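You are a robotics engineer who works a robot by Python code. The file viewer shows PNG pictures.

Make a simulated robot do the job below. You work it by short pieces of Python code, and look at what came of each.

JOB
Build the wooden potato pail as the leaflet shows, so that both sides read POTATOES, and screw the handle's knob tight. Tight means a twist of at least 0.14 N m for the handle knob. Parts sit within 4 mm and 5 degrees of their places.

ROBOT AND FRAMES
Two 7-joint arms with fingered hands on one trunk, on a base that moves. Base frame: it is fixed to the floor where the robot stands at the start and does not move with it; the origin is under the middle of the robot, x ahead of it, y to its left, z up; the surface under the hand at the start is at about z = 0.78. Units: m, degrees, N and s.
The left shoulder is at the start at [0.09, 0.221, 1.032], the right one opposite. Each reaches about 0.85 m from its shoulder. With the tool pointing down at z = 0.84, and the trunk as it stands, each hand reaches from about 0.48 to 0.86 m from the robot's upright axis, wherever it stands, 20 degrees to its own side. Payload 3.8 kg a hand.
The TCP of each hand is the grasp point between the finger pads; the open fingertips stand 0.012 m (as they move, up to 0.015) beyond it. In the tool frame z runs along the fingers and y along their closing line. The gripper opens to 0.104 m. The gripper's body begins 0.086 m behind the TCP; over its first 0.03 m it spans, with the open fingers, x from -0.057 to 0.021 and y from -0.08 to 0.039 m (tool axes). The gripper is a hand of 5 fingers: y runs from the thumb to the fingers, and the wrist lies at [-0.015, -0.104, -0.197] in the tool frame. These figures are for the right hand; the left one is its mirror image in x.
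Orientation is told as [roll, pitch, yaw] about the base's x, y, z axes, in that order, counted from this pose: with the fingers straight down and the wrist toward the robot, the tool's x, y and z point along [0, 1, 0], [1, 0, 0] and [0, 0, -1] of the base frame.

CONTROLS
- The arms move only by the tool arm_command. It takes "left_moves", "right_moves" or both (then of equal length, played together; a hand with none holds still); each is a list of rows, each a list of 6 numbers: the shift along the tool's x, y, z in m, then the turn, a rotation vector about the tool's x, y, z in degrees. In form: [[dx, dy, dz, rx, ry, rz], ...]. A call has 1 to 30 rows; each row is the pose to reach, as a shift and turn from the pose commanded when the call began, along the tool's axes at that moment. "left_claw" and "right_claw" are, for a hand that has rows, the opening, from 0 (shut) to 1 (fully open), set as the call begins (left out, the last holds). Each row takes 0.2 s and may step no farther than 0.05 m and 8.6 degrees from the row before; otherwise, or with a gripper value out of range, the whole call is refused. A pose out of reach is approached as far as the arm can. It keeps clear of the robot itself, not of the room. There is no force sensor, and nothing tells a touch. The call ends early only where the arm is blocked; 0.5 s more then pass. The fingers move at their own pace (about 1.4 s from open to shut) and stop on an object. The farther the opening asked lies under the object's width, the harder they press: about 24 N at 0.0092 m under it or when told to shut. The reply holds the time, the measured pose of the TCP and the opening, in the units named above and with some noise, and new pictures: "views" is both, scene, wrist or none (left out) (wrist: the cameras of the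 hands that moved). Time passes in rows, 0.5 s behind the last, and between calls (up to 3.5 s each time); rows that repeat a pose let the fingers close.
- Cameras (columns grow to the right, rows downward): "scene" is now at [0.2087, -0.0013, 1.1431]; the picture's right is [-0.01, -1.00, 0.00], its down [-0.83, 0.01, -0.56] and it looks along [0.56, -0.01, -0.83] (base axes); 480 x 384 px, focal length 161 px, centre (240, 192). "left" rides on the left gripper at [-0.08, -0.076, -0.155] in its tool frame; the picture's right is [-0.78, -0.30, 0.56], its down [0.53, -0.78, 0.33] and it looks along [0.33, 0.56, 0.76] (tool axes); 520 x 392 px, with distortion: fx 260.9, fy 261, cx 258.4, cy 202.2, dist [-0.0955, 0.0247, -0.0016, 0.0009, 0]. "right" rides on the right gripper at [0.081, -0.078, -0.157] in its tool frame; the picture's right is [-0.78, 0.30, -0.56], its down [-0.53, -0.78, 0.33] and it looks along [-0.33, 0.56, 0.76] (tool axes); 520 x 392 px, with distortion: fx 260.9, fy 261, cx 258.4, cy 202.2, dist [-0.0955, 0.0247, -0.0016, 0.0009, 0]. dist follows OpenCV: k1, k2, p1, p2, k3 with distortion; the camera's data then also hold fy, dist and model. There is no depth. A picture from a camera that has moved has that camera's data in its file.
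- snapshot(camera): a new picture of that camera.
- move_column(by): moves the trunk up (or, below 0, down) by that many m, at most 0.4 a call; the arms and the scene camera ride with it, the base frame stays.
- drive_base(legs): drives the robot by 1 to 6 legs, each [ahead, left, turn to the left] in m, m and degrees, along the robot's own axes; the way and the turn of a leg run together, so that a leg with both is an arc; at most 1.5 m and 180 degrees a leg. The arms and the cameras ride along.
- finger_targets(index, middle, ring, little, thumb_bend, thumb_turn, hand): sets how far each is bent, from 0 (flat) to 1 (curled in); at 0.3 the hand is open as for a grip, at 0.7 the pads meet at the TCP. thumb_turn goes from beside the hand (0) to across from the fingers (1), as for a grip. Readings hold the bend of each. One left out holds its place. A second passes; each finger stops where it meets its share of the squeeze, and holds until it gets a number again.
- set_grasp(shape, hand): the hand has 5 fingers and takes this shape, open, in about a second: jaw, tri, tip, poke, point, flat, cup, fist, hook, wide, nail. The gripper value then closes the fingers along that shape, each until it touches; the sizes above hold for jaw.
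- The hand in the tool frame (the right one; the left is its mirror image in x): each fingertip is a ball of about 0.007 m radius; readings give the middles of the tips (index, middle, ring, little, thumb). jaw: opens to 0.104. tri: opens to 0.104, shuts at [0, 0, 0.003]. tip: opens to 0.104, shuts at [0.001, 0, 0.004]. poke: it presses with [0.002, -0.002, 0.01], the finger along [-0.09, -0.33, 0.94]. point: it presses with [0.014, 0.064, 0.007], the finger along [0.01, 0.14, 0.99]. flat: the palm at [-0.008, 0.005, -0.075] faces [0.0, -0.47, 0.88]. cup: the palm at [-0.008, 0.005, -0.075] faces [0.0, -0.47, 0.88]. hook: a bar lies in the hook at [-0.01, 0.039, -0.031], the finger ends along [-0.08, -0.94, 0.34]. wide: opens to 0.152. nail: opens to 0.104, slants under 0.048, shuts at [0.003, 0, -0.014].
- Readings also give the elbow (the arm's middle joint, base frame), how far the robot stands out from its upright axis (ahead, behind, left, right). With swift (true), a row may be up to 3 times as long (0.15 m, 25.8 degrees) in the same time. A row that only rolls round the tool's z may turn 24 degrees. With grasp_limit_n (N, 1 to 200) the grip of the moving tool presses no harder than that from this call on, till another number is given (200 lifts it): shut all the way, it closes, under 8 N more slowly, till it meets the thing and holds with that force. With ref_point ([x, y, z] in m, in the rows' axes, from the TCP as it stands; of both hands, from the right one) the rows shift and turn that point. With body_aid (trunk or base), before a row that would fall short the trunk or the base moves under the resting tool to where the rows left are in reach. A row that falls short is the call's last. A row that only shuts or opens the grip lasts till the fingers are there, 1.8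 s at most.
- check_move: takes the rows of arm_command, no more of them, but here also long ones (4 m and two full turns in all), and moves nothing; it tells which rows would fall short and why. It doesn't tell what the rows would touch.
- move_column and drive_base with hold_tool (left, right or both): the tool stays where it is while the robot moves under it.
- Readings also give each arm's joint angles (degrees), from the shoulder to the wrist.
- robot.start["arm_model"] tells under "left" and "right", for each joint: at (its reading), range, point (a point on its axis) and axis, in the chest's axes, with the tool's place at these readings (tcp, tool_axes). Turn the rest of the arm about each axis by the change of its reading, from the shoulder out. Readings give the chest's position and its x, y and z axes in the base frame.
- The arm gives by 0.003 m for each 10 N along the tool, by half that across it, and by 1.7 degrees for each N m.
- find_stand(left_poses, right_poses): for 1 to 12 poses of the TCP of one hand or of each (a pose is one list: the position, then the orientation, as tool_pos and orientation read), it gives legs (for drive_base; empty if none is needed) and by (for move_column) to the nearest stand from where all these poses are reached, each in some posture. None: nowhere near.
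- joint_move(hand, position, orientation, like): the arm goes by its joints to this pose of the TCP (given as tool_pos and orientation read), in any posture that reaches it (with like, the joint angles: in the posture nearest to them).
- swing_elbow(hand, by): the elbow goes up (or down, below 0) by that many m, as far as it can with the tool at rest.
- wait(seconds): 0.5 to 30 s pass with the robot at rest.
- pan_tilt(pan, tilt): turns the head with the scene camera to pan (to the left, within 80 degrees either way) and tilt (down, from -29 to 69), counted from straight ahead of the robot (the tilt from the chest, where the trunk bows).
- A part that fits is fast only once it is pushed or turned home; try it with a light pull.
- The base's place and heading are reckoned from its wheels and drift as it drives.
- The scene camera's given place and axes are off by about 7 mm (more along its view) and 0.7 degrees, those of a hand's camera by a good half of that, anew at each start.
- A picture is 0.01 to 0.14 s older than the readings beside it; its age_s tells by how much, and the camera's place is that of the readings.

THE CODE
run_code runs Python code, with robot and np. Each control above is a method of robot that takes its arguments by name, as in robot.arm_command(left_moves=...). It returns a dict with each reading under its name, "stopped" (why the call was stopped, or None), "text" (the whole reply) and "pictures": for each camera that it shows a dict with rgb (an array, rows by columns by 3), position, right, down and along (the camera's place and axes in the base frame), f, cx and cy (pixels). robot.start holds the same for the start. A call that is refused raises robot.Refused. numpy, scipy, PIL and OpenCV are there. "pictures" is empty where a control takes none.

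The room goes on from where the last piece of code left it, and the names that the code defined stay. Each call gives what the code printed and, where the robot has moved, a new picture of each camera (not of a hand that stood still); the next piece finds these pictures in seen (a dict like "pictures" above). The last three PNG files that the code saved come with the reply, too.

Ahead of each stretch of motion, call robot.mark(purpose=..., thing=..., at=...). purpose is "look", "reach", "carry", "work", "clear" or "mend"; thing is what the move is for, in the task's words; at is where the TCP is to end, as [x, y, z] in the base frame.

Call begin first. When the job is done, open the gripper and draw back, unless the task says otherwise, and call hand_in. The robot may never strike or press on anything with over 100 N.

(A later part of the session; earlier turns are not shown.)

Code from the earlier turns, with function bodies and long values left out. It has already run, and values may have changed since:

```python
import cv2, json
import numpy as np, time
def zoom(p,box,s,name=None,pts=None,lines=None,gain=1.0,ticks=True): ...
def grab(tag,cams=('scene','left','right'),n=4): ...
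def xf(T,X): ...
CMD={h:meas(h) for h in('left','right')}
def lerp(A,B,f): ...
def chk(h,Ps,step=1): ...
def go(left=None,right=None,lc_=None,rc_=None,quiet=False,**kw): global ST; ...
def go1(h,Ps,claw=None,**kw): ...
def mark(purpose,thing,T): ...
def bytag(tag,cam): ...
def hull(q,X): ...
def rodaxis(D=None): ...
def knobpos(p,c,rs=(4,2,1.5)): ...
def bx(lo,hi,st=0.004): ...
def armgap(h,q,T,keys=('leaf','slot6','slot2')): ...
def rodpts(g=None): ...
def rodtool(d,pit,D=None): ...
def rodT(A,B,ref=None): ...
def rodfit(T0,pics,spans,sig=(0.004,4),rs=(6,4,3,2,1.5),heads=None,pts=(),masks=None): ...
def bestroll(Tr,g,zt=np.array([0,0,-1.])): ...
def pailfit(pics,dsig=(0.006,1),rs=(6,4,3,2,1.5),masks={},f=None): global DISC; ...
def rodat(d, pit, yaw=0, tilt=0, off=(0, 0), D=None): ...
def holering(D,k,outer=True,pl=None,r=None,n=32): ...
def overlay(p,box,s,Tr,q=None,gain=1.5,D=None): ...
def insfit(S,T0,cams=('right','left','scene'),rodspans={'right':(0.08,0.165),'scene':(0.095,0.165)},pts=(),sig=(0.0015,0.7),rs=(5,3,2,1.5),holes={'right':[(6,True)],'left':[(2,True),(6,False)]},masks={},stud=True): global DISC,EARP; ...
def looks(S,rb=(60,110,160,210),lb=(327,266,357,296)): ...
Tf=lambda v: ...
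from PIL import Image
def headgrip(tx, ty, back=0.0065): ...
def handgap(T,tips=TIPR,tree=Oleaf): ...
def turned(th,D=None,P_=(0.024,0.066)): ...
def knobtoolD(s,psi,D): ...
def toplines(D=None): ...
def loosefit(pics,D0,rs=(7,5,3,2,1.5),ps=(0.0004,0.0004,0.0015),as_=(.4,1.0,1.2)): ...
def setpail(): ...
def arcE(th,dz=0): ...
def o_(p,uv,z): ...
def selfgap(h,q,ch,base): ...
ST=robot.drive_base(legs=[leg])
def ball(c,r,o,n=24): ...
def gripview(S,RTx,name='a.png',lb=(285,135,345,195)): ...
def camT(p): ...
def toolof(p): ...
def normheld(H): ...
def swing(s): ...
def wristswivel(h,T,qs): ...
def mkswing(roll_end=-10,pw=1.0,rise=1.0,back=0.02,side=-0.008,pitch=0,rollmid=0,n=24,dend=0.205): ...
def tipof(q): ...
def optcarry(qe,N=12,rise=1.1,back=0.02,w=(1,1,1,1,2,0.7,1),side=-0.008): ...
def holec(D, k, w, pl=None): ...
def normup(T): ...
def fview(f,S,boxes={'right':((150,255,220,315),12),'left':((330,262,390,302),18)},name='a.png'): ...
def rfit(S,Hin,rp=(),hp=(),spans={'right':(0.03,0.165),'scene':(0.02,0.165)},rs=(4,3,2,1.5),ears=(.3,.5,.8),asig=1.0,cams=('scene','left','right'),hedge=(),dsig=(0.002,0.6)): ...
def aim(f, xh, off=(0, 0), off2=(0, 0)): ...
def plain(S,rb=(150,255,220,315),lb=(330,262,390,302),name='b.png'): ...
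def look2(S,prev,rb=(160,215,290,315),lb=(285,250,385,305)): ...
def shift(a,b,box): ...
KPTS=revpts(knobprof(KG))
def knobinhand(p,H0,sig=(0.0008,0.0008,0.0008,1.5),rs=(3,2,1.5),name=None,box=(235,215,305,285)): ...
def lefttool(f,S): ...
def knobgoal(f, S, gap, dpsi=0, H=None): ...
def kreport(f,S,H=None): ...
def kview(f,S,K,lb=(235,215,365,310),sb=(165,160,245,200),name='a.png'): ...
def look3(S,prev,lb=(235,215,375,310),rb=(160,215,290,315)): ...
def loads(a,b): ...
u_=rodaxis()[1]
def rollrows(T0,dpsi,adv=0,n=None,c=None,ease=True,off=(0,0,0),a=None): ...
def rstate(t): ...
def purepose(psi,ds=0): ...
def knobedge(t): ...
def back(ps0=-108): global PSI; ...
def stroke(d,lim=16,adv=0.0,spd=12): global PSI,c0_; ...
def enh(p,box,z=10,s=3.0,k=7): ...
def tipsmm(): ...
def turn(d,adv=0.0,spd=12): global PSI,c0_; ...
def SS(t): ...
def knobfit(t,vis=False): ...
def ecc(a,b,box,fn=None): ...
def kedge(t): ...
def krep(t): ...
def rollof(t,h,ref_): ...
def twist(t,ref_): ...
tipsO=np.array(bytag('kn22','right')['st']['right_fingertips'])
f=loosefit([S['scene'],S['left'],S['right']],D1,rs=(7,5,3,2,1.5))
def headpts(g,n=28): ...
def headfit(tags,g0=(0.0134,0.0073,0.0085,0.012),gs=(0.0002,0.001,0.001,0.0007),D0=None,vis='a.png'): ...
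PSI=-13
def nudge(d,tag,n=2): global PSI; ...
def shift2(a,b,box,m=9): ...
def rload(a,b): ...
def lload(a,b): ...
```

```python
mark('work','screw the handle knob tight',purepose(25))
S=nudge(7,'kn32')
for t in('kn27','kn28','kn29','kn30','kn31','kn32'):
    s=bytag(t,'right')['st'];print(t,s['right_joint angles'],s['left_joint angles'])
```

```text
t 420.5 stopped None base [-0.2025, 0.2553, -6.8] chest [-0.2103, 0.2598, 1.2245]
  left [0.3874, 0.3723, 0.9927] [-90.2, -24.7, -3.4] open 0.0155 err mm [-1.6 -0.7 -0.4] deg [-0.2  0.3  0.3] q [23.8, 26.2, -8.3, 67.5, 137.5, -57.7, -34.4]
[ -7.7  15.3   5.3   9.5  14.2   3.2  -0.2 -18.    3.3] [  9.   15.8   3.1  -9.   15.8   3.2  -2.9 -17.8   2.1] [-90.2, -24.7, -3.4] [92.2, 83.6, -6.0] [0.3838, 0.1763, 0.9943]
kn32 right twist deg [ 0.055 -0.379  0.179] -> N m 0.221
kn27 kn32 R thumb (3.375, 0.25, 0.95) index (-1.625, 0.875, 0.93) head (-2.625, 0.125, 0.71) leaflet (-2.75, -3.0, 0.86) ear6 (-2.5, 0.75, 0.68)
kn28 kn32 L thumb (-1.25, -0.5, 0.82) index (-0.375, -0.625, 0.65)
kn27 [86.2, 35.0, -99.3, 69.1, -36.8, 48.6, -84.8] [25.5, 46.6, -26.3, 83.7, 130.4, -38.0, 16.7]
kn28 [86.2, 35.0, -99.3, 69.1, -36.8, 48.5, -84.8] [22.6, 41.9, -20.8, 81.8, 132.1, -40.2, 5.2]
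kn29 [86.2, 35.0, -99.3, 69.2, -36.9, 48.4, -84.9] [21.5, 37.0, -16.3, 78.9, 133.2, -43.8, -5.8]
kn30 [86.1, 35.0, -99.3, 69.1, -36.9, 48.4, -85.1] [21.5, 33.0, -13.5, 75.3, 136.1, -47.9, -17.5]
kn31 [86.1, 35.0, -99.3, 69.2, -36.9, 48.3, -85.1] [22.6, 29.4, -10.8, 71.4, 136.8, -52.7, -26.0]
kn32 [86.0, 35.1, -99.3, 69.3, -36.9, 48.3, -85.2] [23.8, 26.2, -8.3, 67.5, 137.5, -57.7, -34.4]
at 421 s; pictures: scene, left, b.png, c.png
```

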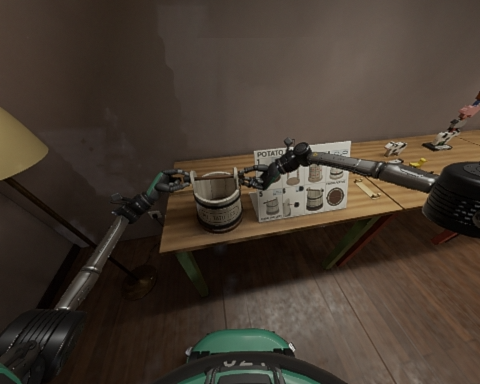

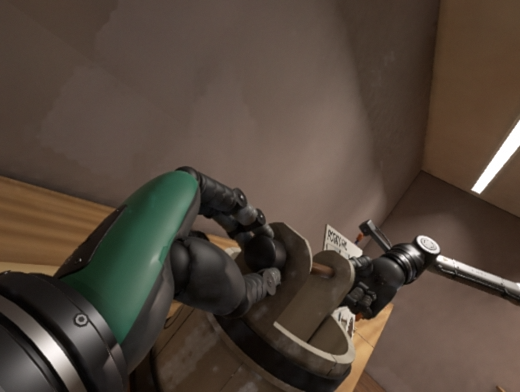

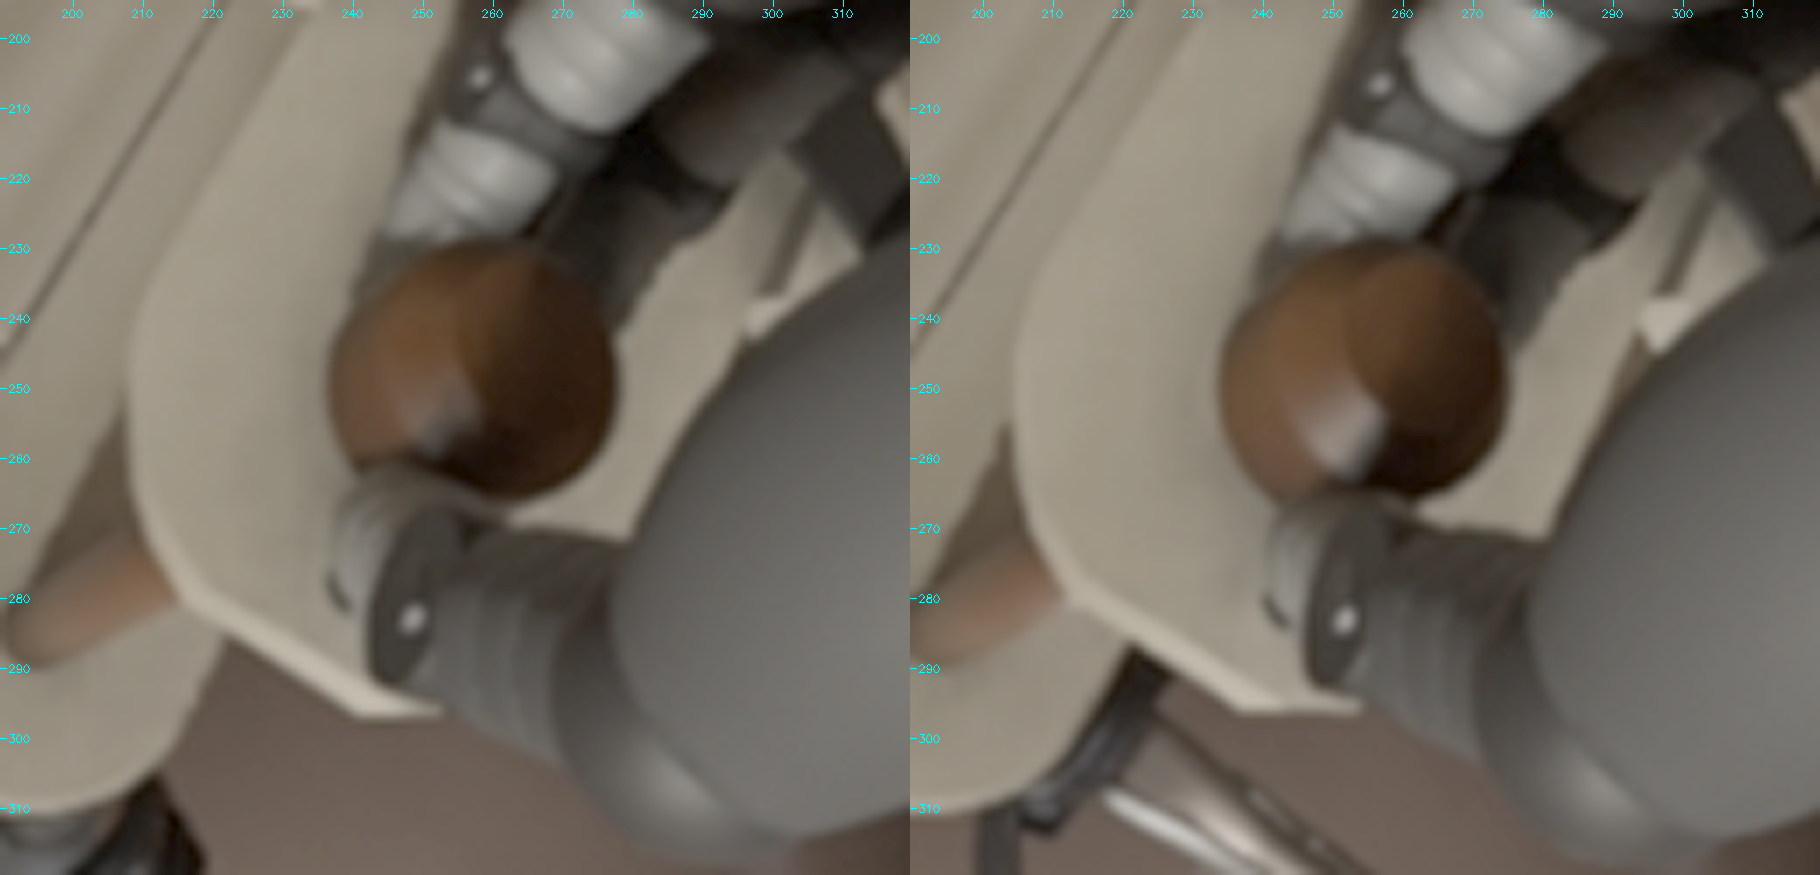

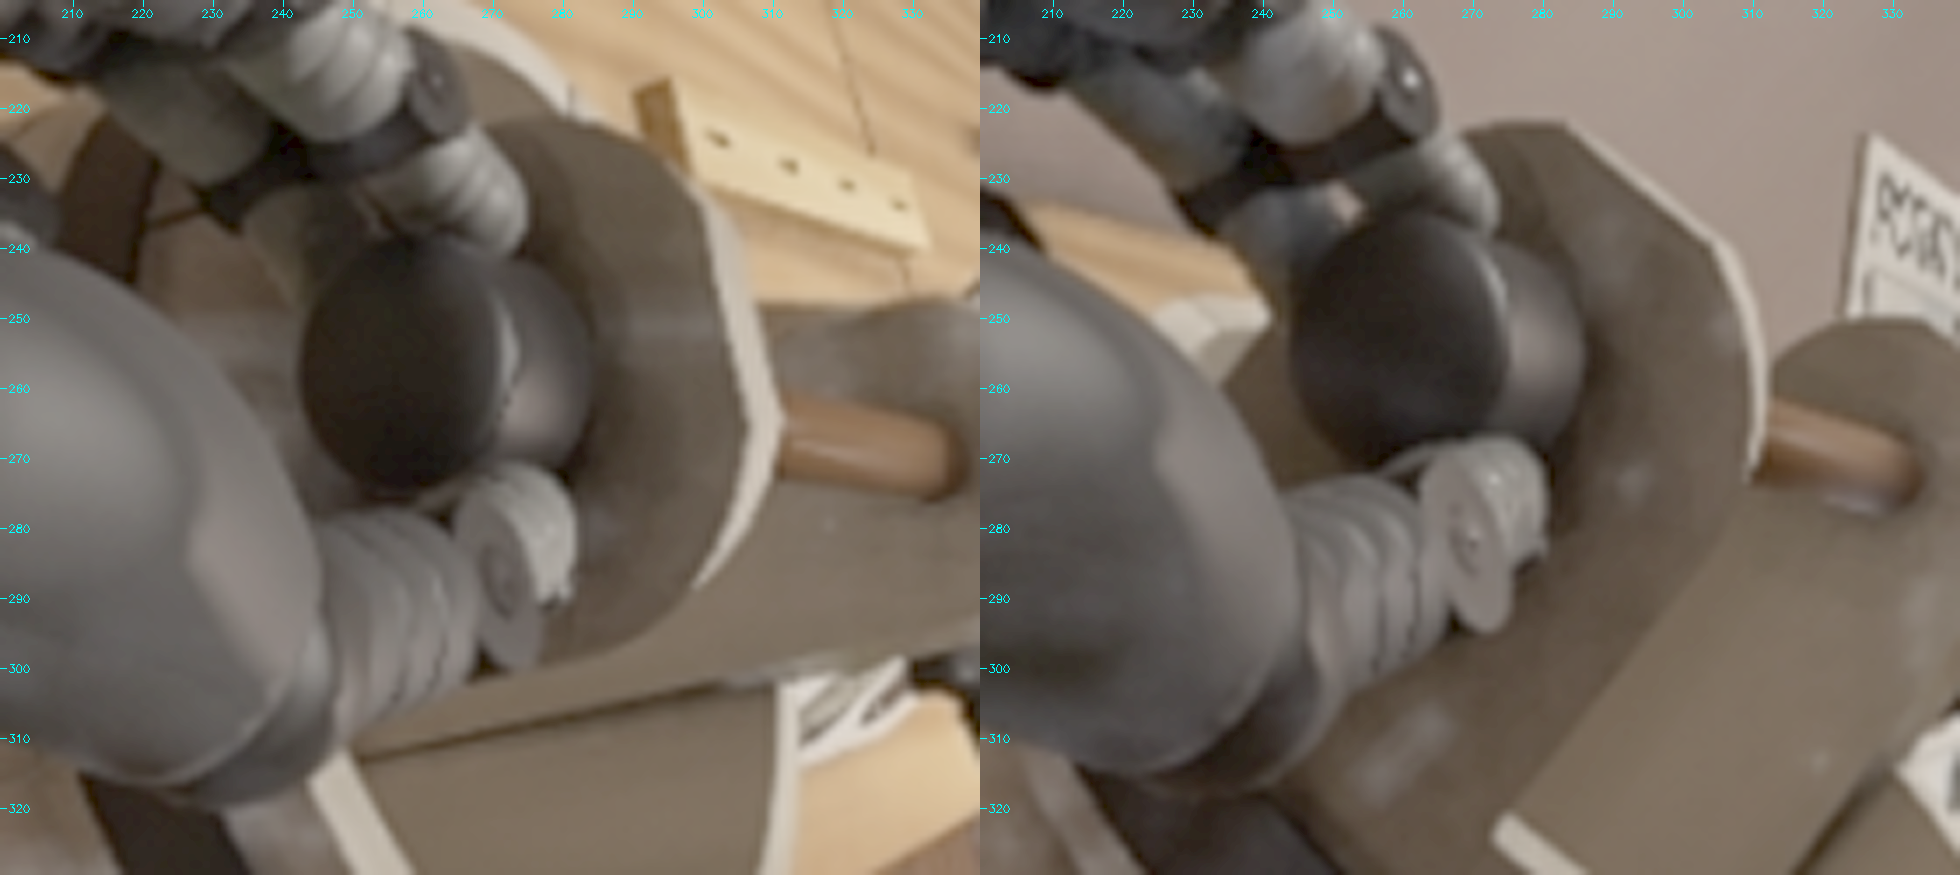

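```python
mark('clear','handle knob',purepose(PSI))
go1('left',[purepose(PSI)],claw=0.42,grasp_limit_n=200)
S=grab('kn33',n=6);tipsmm();twist('kn32','kn33');twist('kn33','kn27');print('left spring-back',np.round(rollof('kn33','left','kn32'),3));rload('kn27','kn33')
print(ST['right_joint angles'],ST['left_joint angles'])
Image.fromarray(np.hstack([zoom(bytag(t,'right'),(190,195,320,320),7,gain=1.6) for t in('kn32','kn33')])).save('b.png')
Image.fromarray(np.hstack([zoom(bytag(t,'scene'),(170,155,270,245),10,gain=1.5) for t in('kn26','kn33')])).save('a.png')
```

```text
t 422.3 stopped None base [-0.2025, 0.2553, -6.8] chest [-0.2104, 0.2598, 1.2245]
  left [0.3869, 0.3728, 0.9926] [-90.1, -25.1, -3.8] open 0.0439 err mm [-2.1 -0.2 -0.5] deg [-0.1 -0.1 -0.1] q [24.1, 26.2, -8.3, 67.1, 137.6, -58.3, -34.7]
[ -9.6  28.6   4.6   8.9  29.5   3.1  -0.7 -29.9   3.2] [  7.6  17.7   4.   -9.4  13.1   1.8   3.4 -17.1   3.7] [-90.1, -25.1, -3.8] [91.1, 84.0, -7.3] [0.3842, 0.1747, 0.9946]
kn32 right twist deg [ 0.18  -0.404  0.108] -> N m 0.23
kn33 right twist deg [-0.125  0.025  0.071] -> N m -0.01
left spring-back [ 0.092 -0.329 -0.32 ]
kn27 kn33 R thumb (-3.0, -3.5, 0.95) index (0.125, 0.625, 0.8) head (-5.625, -0.875, 0.83) leaflet (-2.875, 2.5, 0.97) ear6 (-5.25, -0.875, 0.6)
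[86.2, 35.0, -99.4, 69.0, -36.9, 48.6, -84.8] [24.1, 26.2, -8.3, 67.1, 137.6, -58.3, -34.7]
at 422 s; pictures: scene, left, b.png, a.png
```

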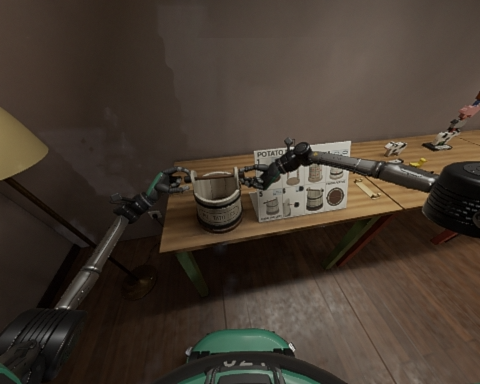

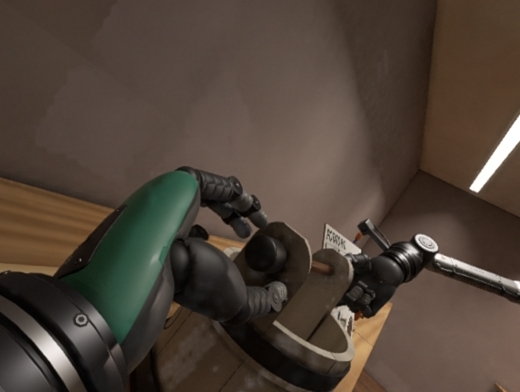

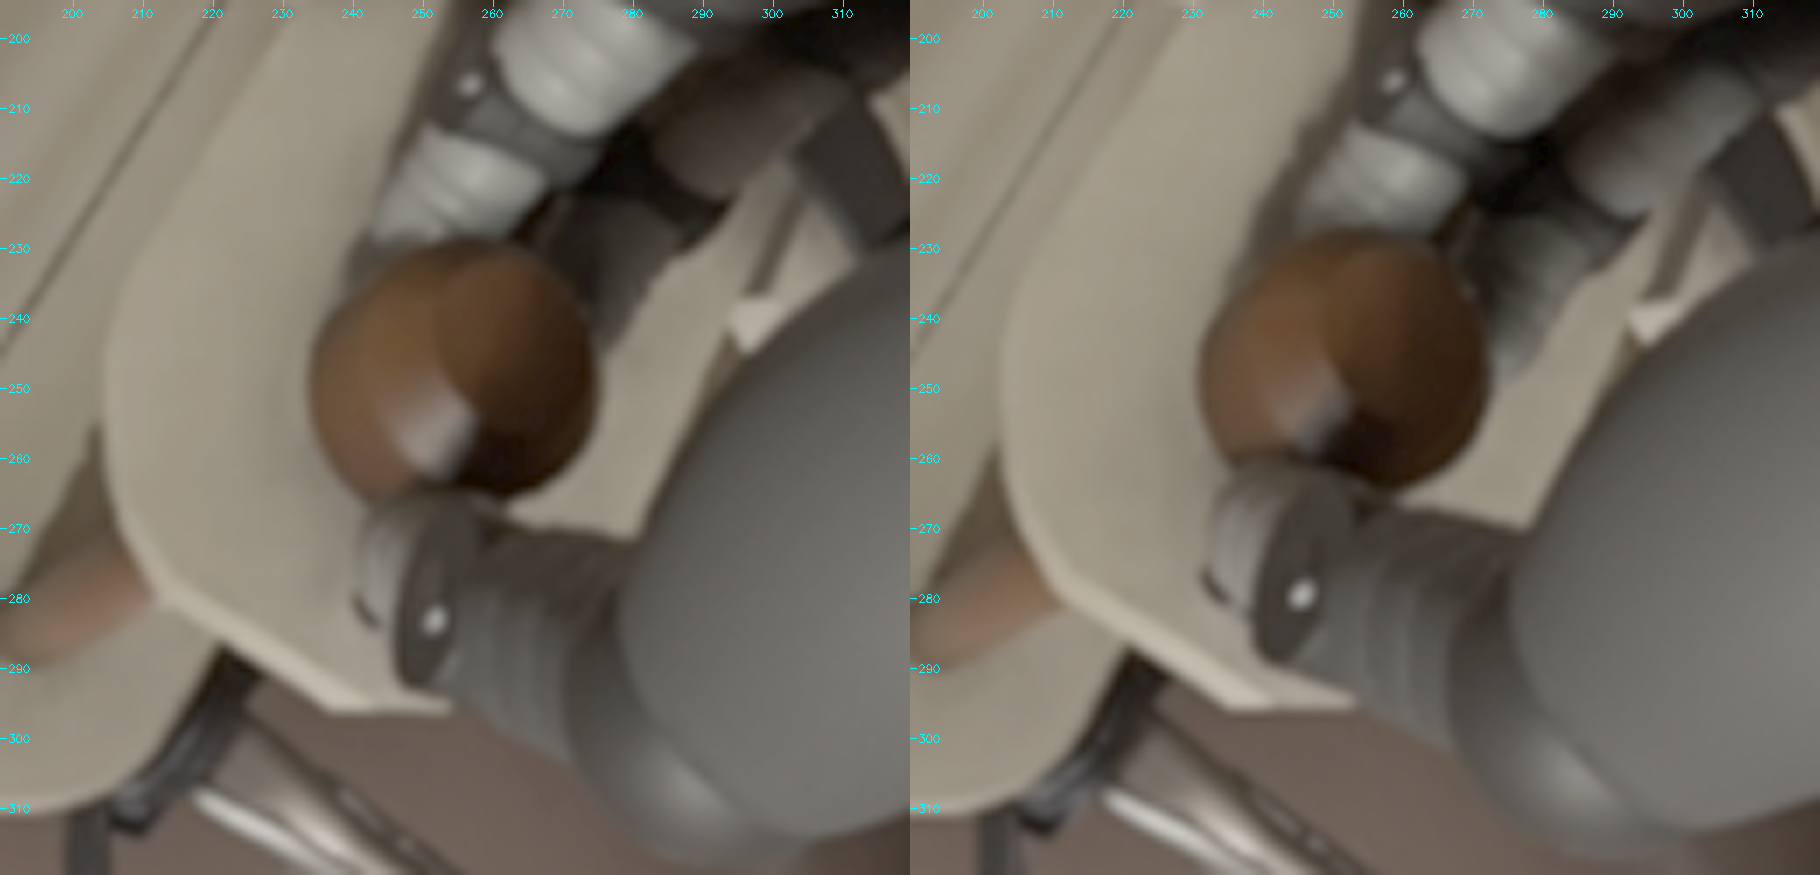

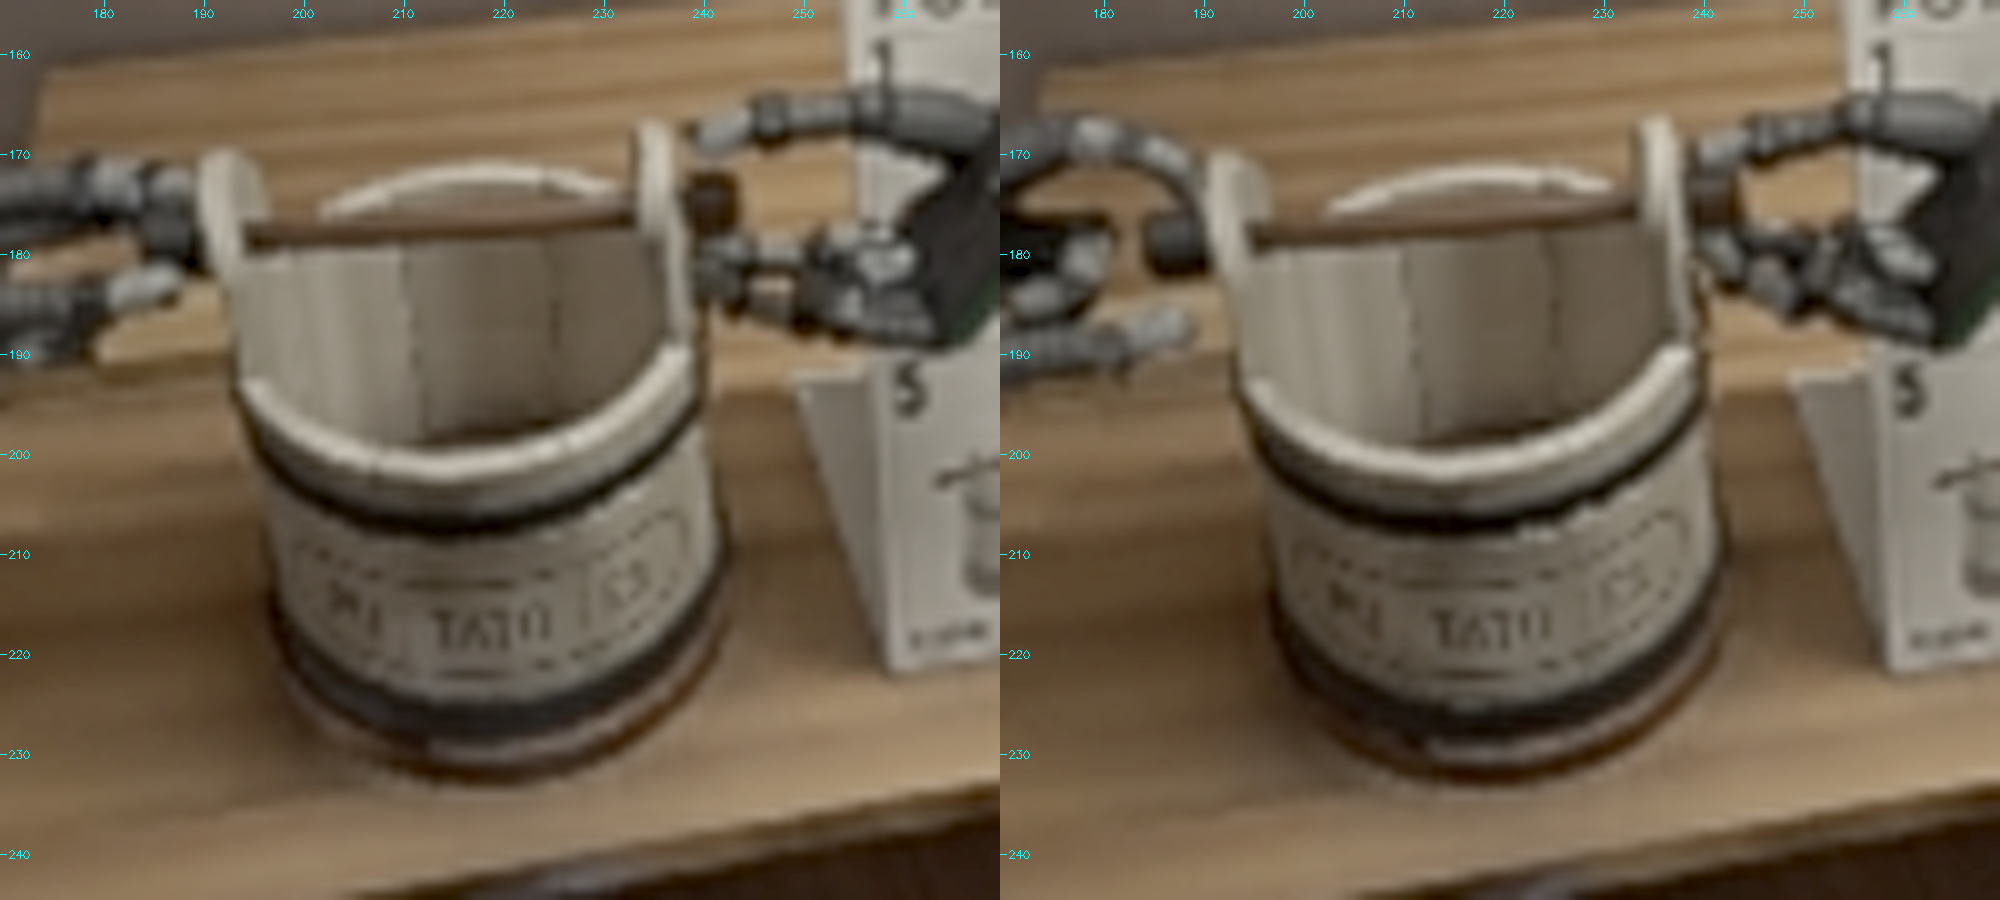

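```python
HG=np.array([0.0134,0.012,0.0087,0.019])
def nomview(t,D0,name):
    S_=SS(t);f_=loosefit([S_['scene'],S_['left'],S_['right']],D0,rs=(5,3,2,1.5),as_=(.4,.7,1.0))
    c,u=rodaxis(f_.v['disc']);y=np.cross([0,0,1.],u);T=(c-u*0.0868,np.c_[u,y,np.cross(u,y)]);K=(xf(T,np.array([0.1745,0,0])),np.c_[T[1][:,1],T[1][:,2],T[1][:,0]])
    ims=[]
    for cm,b in(('scene',(176,162,250,190)),('right',(205,210,305,300)),('left',(225,215,325,305))):
        q=f_.cam(S_[cm]);L=[(np.vstack([hull(q,xf(K,KPTS))]*2),2),(np.vstack([hull(q,xf(T,headpts(HG)))]*2),1)]+[(holering(f_.v['disc'],k,True),0) for k in(2,6)]
        ims.append(zoom(q,b,24 if cm=='scene' else 8.88,gain=1.7,lines=L))
    w=min(ims[0].shape[1],ims[1].shape[1]*2);Image.fromarray(np.vstack([ims[0][:,:w],np.hstack(ims[1:])[:,:w]])).save(name);return f_
f26=nomview('kn26',f.v['disc'],'a.png');f33=nomview('kn33',f.v['disc'],'b.png')
```

```text
disc [ 0.3855  0.2724  0.8044 -1.6284  0.0905] rms 0.73
0 [-0.  -0.1 -0.6] [0.3 0.8 0.6] sd z 0.7
1 [-0.1  0.  -0.5] [ 0.1 -0.1 -0. ] sd z 0.8
2 [-0.1 -0.1 -0.5] [ 0.3 -0.4 -0.7] sd z 0.5
3 [ 0.2  0.  -0.9] [-0.   1.8 -0.1] sd z 1.0
4 [-0.1  0.   1.9] [-0.  -0.7 -0.1] sd z 0.7
5 [-0.   0.   1.7] [-0.2 -0.1 -0.3] sd z 0.6
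6 [-0.1  0.1 -1.4] [-0.4 -0.8 -0.7] sd z 0.5
7 [-0.1 -0.1  2.1] [ 0.2 -0.5  0.6] sd z 0.7
disc [ 0.3864  0.2717  0.8044 -0.0609  0.0905] rms 0.72
0 [-0.2  0.1 -3. ] [-0.1  0.4 -0.8] sd z 0.8
1 [-0.1  0.  -0.9] [ 0.  -0.5 -0.2] sd z 0.8
2 [-0.  -0.1 -1.2] [ 0.3 -0.1  0.1] sd z 0.5
3 [-0.   0.   1.7] [-0.  -0.1 -0. ] sd z 0.7
4 [-0.  -0.   1.8] [ 0.1 -0.1  0.1] sd z 0.6
5 [-0.   0.   2.1] [-0.1 -0.3 -0.2] sd z 0.6
6 [ 0.1  0.1 -0.8] [-0.3  0.2 -0.2] sd z 0.5
7 [-0.1 -0.   2. ] [ 0.1 -0.3  0.3] sd z 0.7
at 422 s; pictures: a.png, b.png
```

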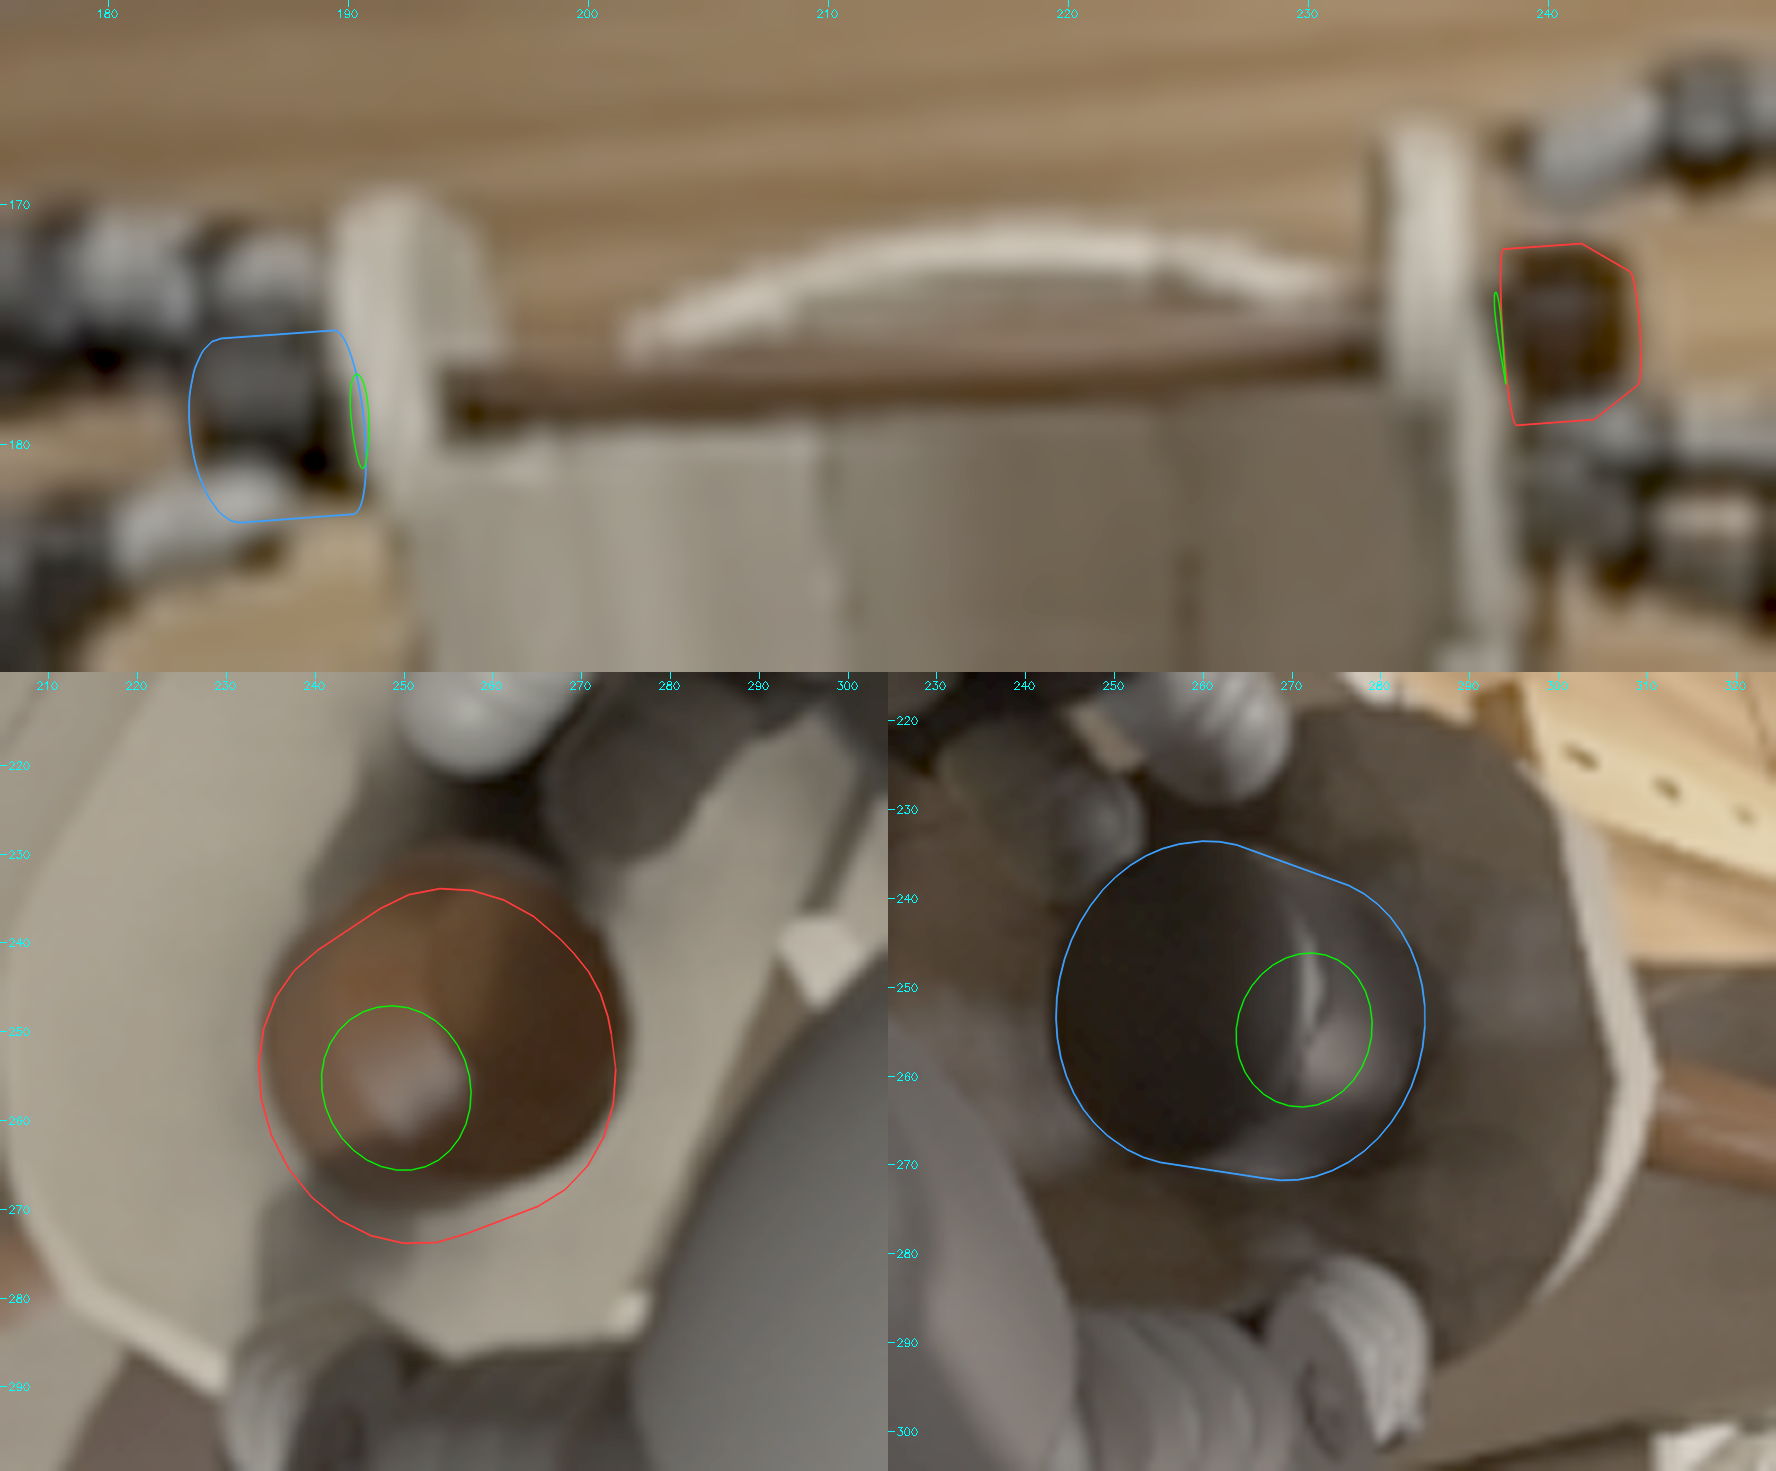

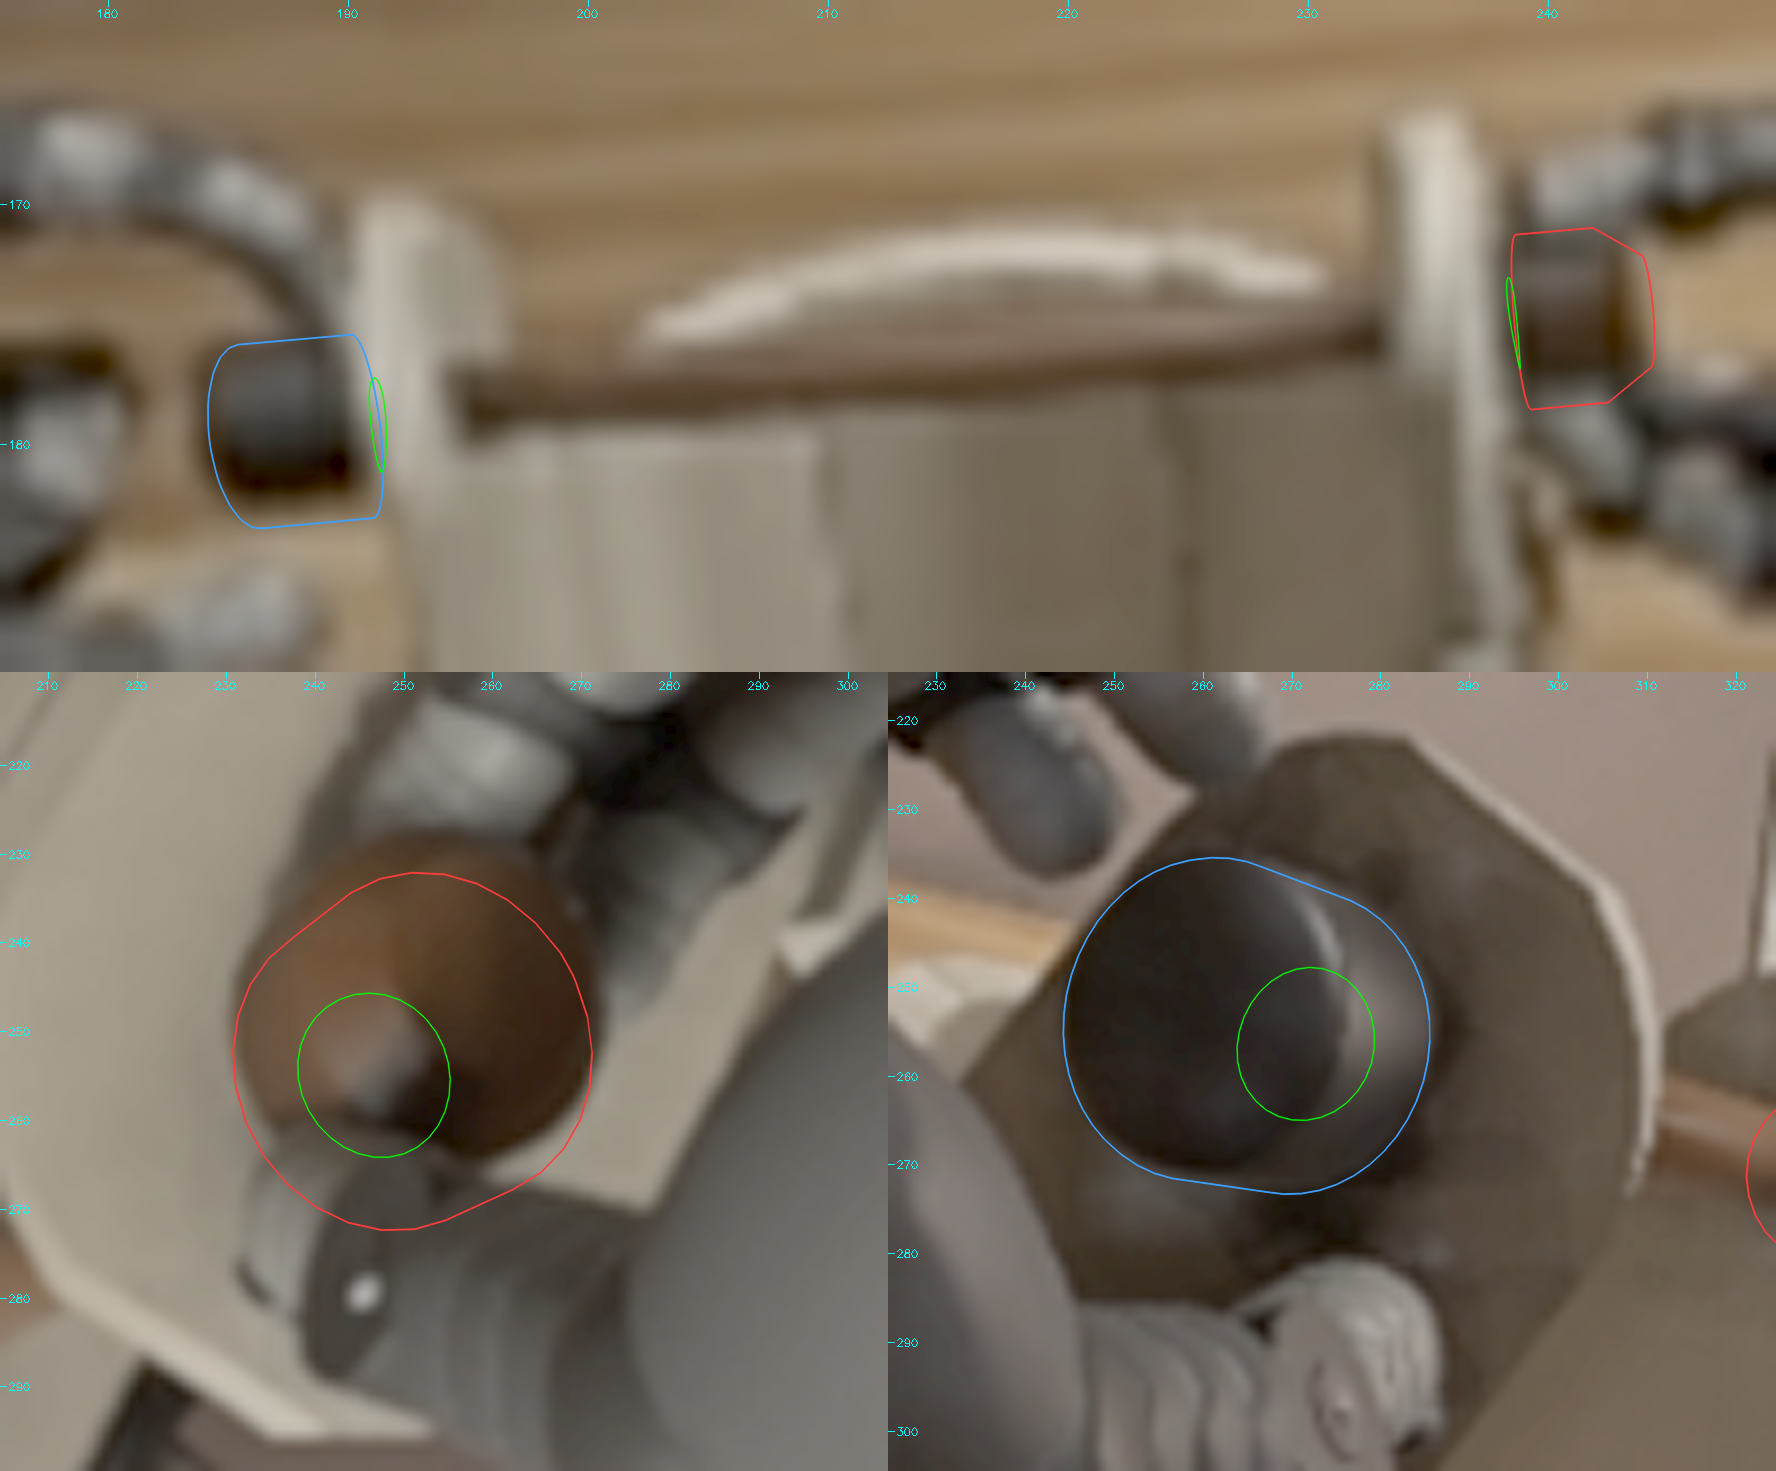

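```python
DISC=f33.v['disc'].copy()
TRc,TLc=CMD['right'],CMD['left'];zr=TRc[1][:,2]
WR=[(TRc[0]-zr*0.032+[-0.002,0,0],TRc[1]),(TRc[0]-zr*0.06+[-0.06,0,0.02],TRc[1])]
WL=[(TLc[0]+u_*0.035,TLc[1]),(TLc[0]+u_*0.075+[-0.04,0,0.02],TLc[1])]
ss=np.array([0.1,0.3,0.6,1.0]);s2=np.array([0.2,0.45,0.7,0.9,1.0])
PR=[lerp(TRc,WR[0],s) for s in ss]+[lerp(WR[0],WR[1],s) for s in s2];PL=[lerp(TLc,WL[0],s) for s in ss]+[lerp(WL[0],WL[1],s) for s in s2]
print([(round(handgap(T,tips=tipsO)[0]*1e3),handgap(T,tips=tipsO)[1]) for T in [TRc]+PR])
print(chk('right',PR));print(chk('left',PL))
print('left wrist end',xf(PL[-1],np.array([0.015,-0.104,-0.197])),'cam',xf(PL[-1],np.array([-0.08,-0.076,-0.155])))
```

```text
[(12, 'f0'), (11, 'f0'), (10, 'f0'), (10, 'f0'), (8, 'f0'), (21, 'f0'), (37, 'f0'), (53, 'f0'), (66, 'f0'), (72, 'f0')]
every row is in reach
right fingertips at the last pose, as now bent (base frame): [[0.326, 0.119, 0.997], [0.307, 0.119, 1.0], [0.281, 0.054, 1.015], [0.268, 0.052, 1.016], [0.317, 0.119, 1.032]]
every row is in reach
left fingertips at the last pose, as now bent (base frame): [[0.376, 0.443, 1.033], [0.384, 0.443, 1.017], [0.361, 0.504, 0.987], [0.366, 0.51, 0.976], [0.327, 0.447, 1.0]]
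left wrist end [0.2791 0.6502 0.9556] cam [0.2616 0.6092 1.0535]
at 422 s; pictures: scene
```

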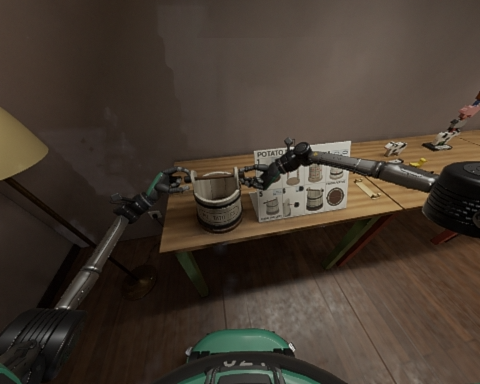

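```python
WR=[(TRc[0]-zr*0.028-TRc[1][:,0]*0.014,TRc[1]),(TRc[0]-zr*0.06+[-0.07,0,0.02],TRc[1])]
PR=[lerp(TRc,WR[0],s) for s in ss]+[lerp(WR[0],WR[1],s) for s in s2]
gaps=[round(handgap(T,tips=tipsO)[0]*1e3) for T in PR];print(gaps);assert min(gaps)>=11
mark('clear','handle rod and knob',PR[-1])
go1('right',[TRc],claw=0.45,grasp_limit_n=200,quiet=True);print(ST['right_opening'])
assert ST['right_opening']>0.04
go(left=PL,right=PR)
S=grab('end1',n=10)
fe=nomview('end1',DISC,'c.png')
Image.fromarray(np.hstack([zoom(bytag(t,'scene'),(170,155,270,245),10,gain=1.5) for t in('kn33','end1')])).save('a.png')
Image.fromarray(np.hstack([zoom(S['right'],(90,60,390,330),3.3,gain=1.6),zoom(S['left'],(170,120,470,390),3.3,gain=1.9)])[:,:2000]).save('b.png')
```

```text
[12, 13, 16, 19, 30, 46, 62, 74, 81]
0.048
t 426.2 stopped None base [-0.2025, 0.2553, -6.8] chest [-0.2101, 0.2597, 1.2243]
  left [0.353, 0.4471, 1.0118] [-90.1, -25.0, -3.7] open 0.044 err mm [-0.9 -0.7 -1.3] deg [-0.1  0.   0. ] q [15.5, 33.8, -0.5, 74.4, 140.8, -62.4, -30.3]
  right [0.3035, 0.117, 1.0134] [91.5, 84.0, -6.8] open 0.0473 err mm [-1.7  0.5 -0.7] deg [ 0.1 -0.   0.1] q [88.8, 55.6, -100.4, 92.5, -40.7, 46.7, -81.7]
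disc [ 0.3866  0.2686  0.8044 -1.3987  0.0905] rms 0.68
0 [-0.1  0.1 -0.4] [ 0.1  0.1 -0.6] sd z 0.8
1 [-0.1  0.   0.1] [ 0.  -0.3 -0.1] sd z 0.9
2 [-0.  -0.1 -0.8] [0.3 0.2 0.1] sd z 0.5
3 [-0.1 -0.   0.7] [ 0.  -0.2  0.4] sd z 0.5
4 [-0.   0.1  0.6] [-0.1 -0.2 -0.8] sd z 0.5
5 [0.  0.  0.7] [-0.1  0.5 -0.2] sd z 0.5
6 [-0.2 -0.  -0.6] [ 0.  -1.5 -0.6] sd z 0.5
7 [ 0.1  0.  -0.4] [-0.1  0.4 -0.1] sd z 0.7
at 426 s; pictures: scene, right, left, c.png, a.png, b.png
```

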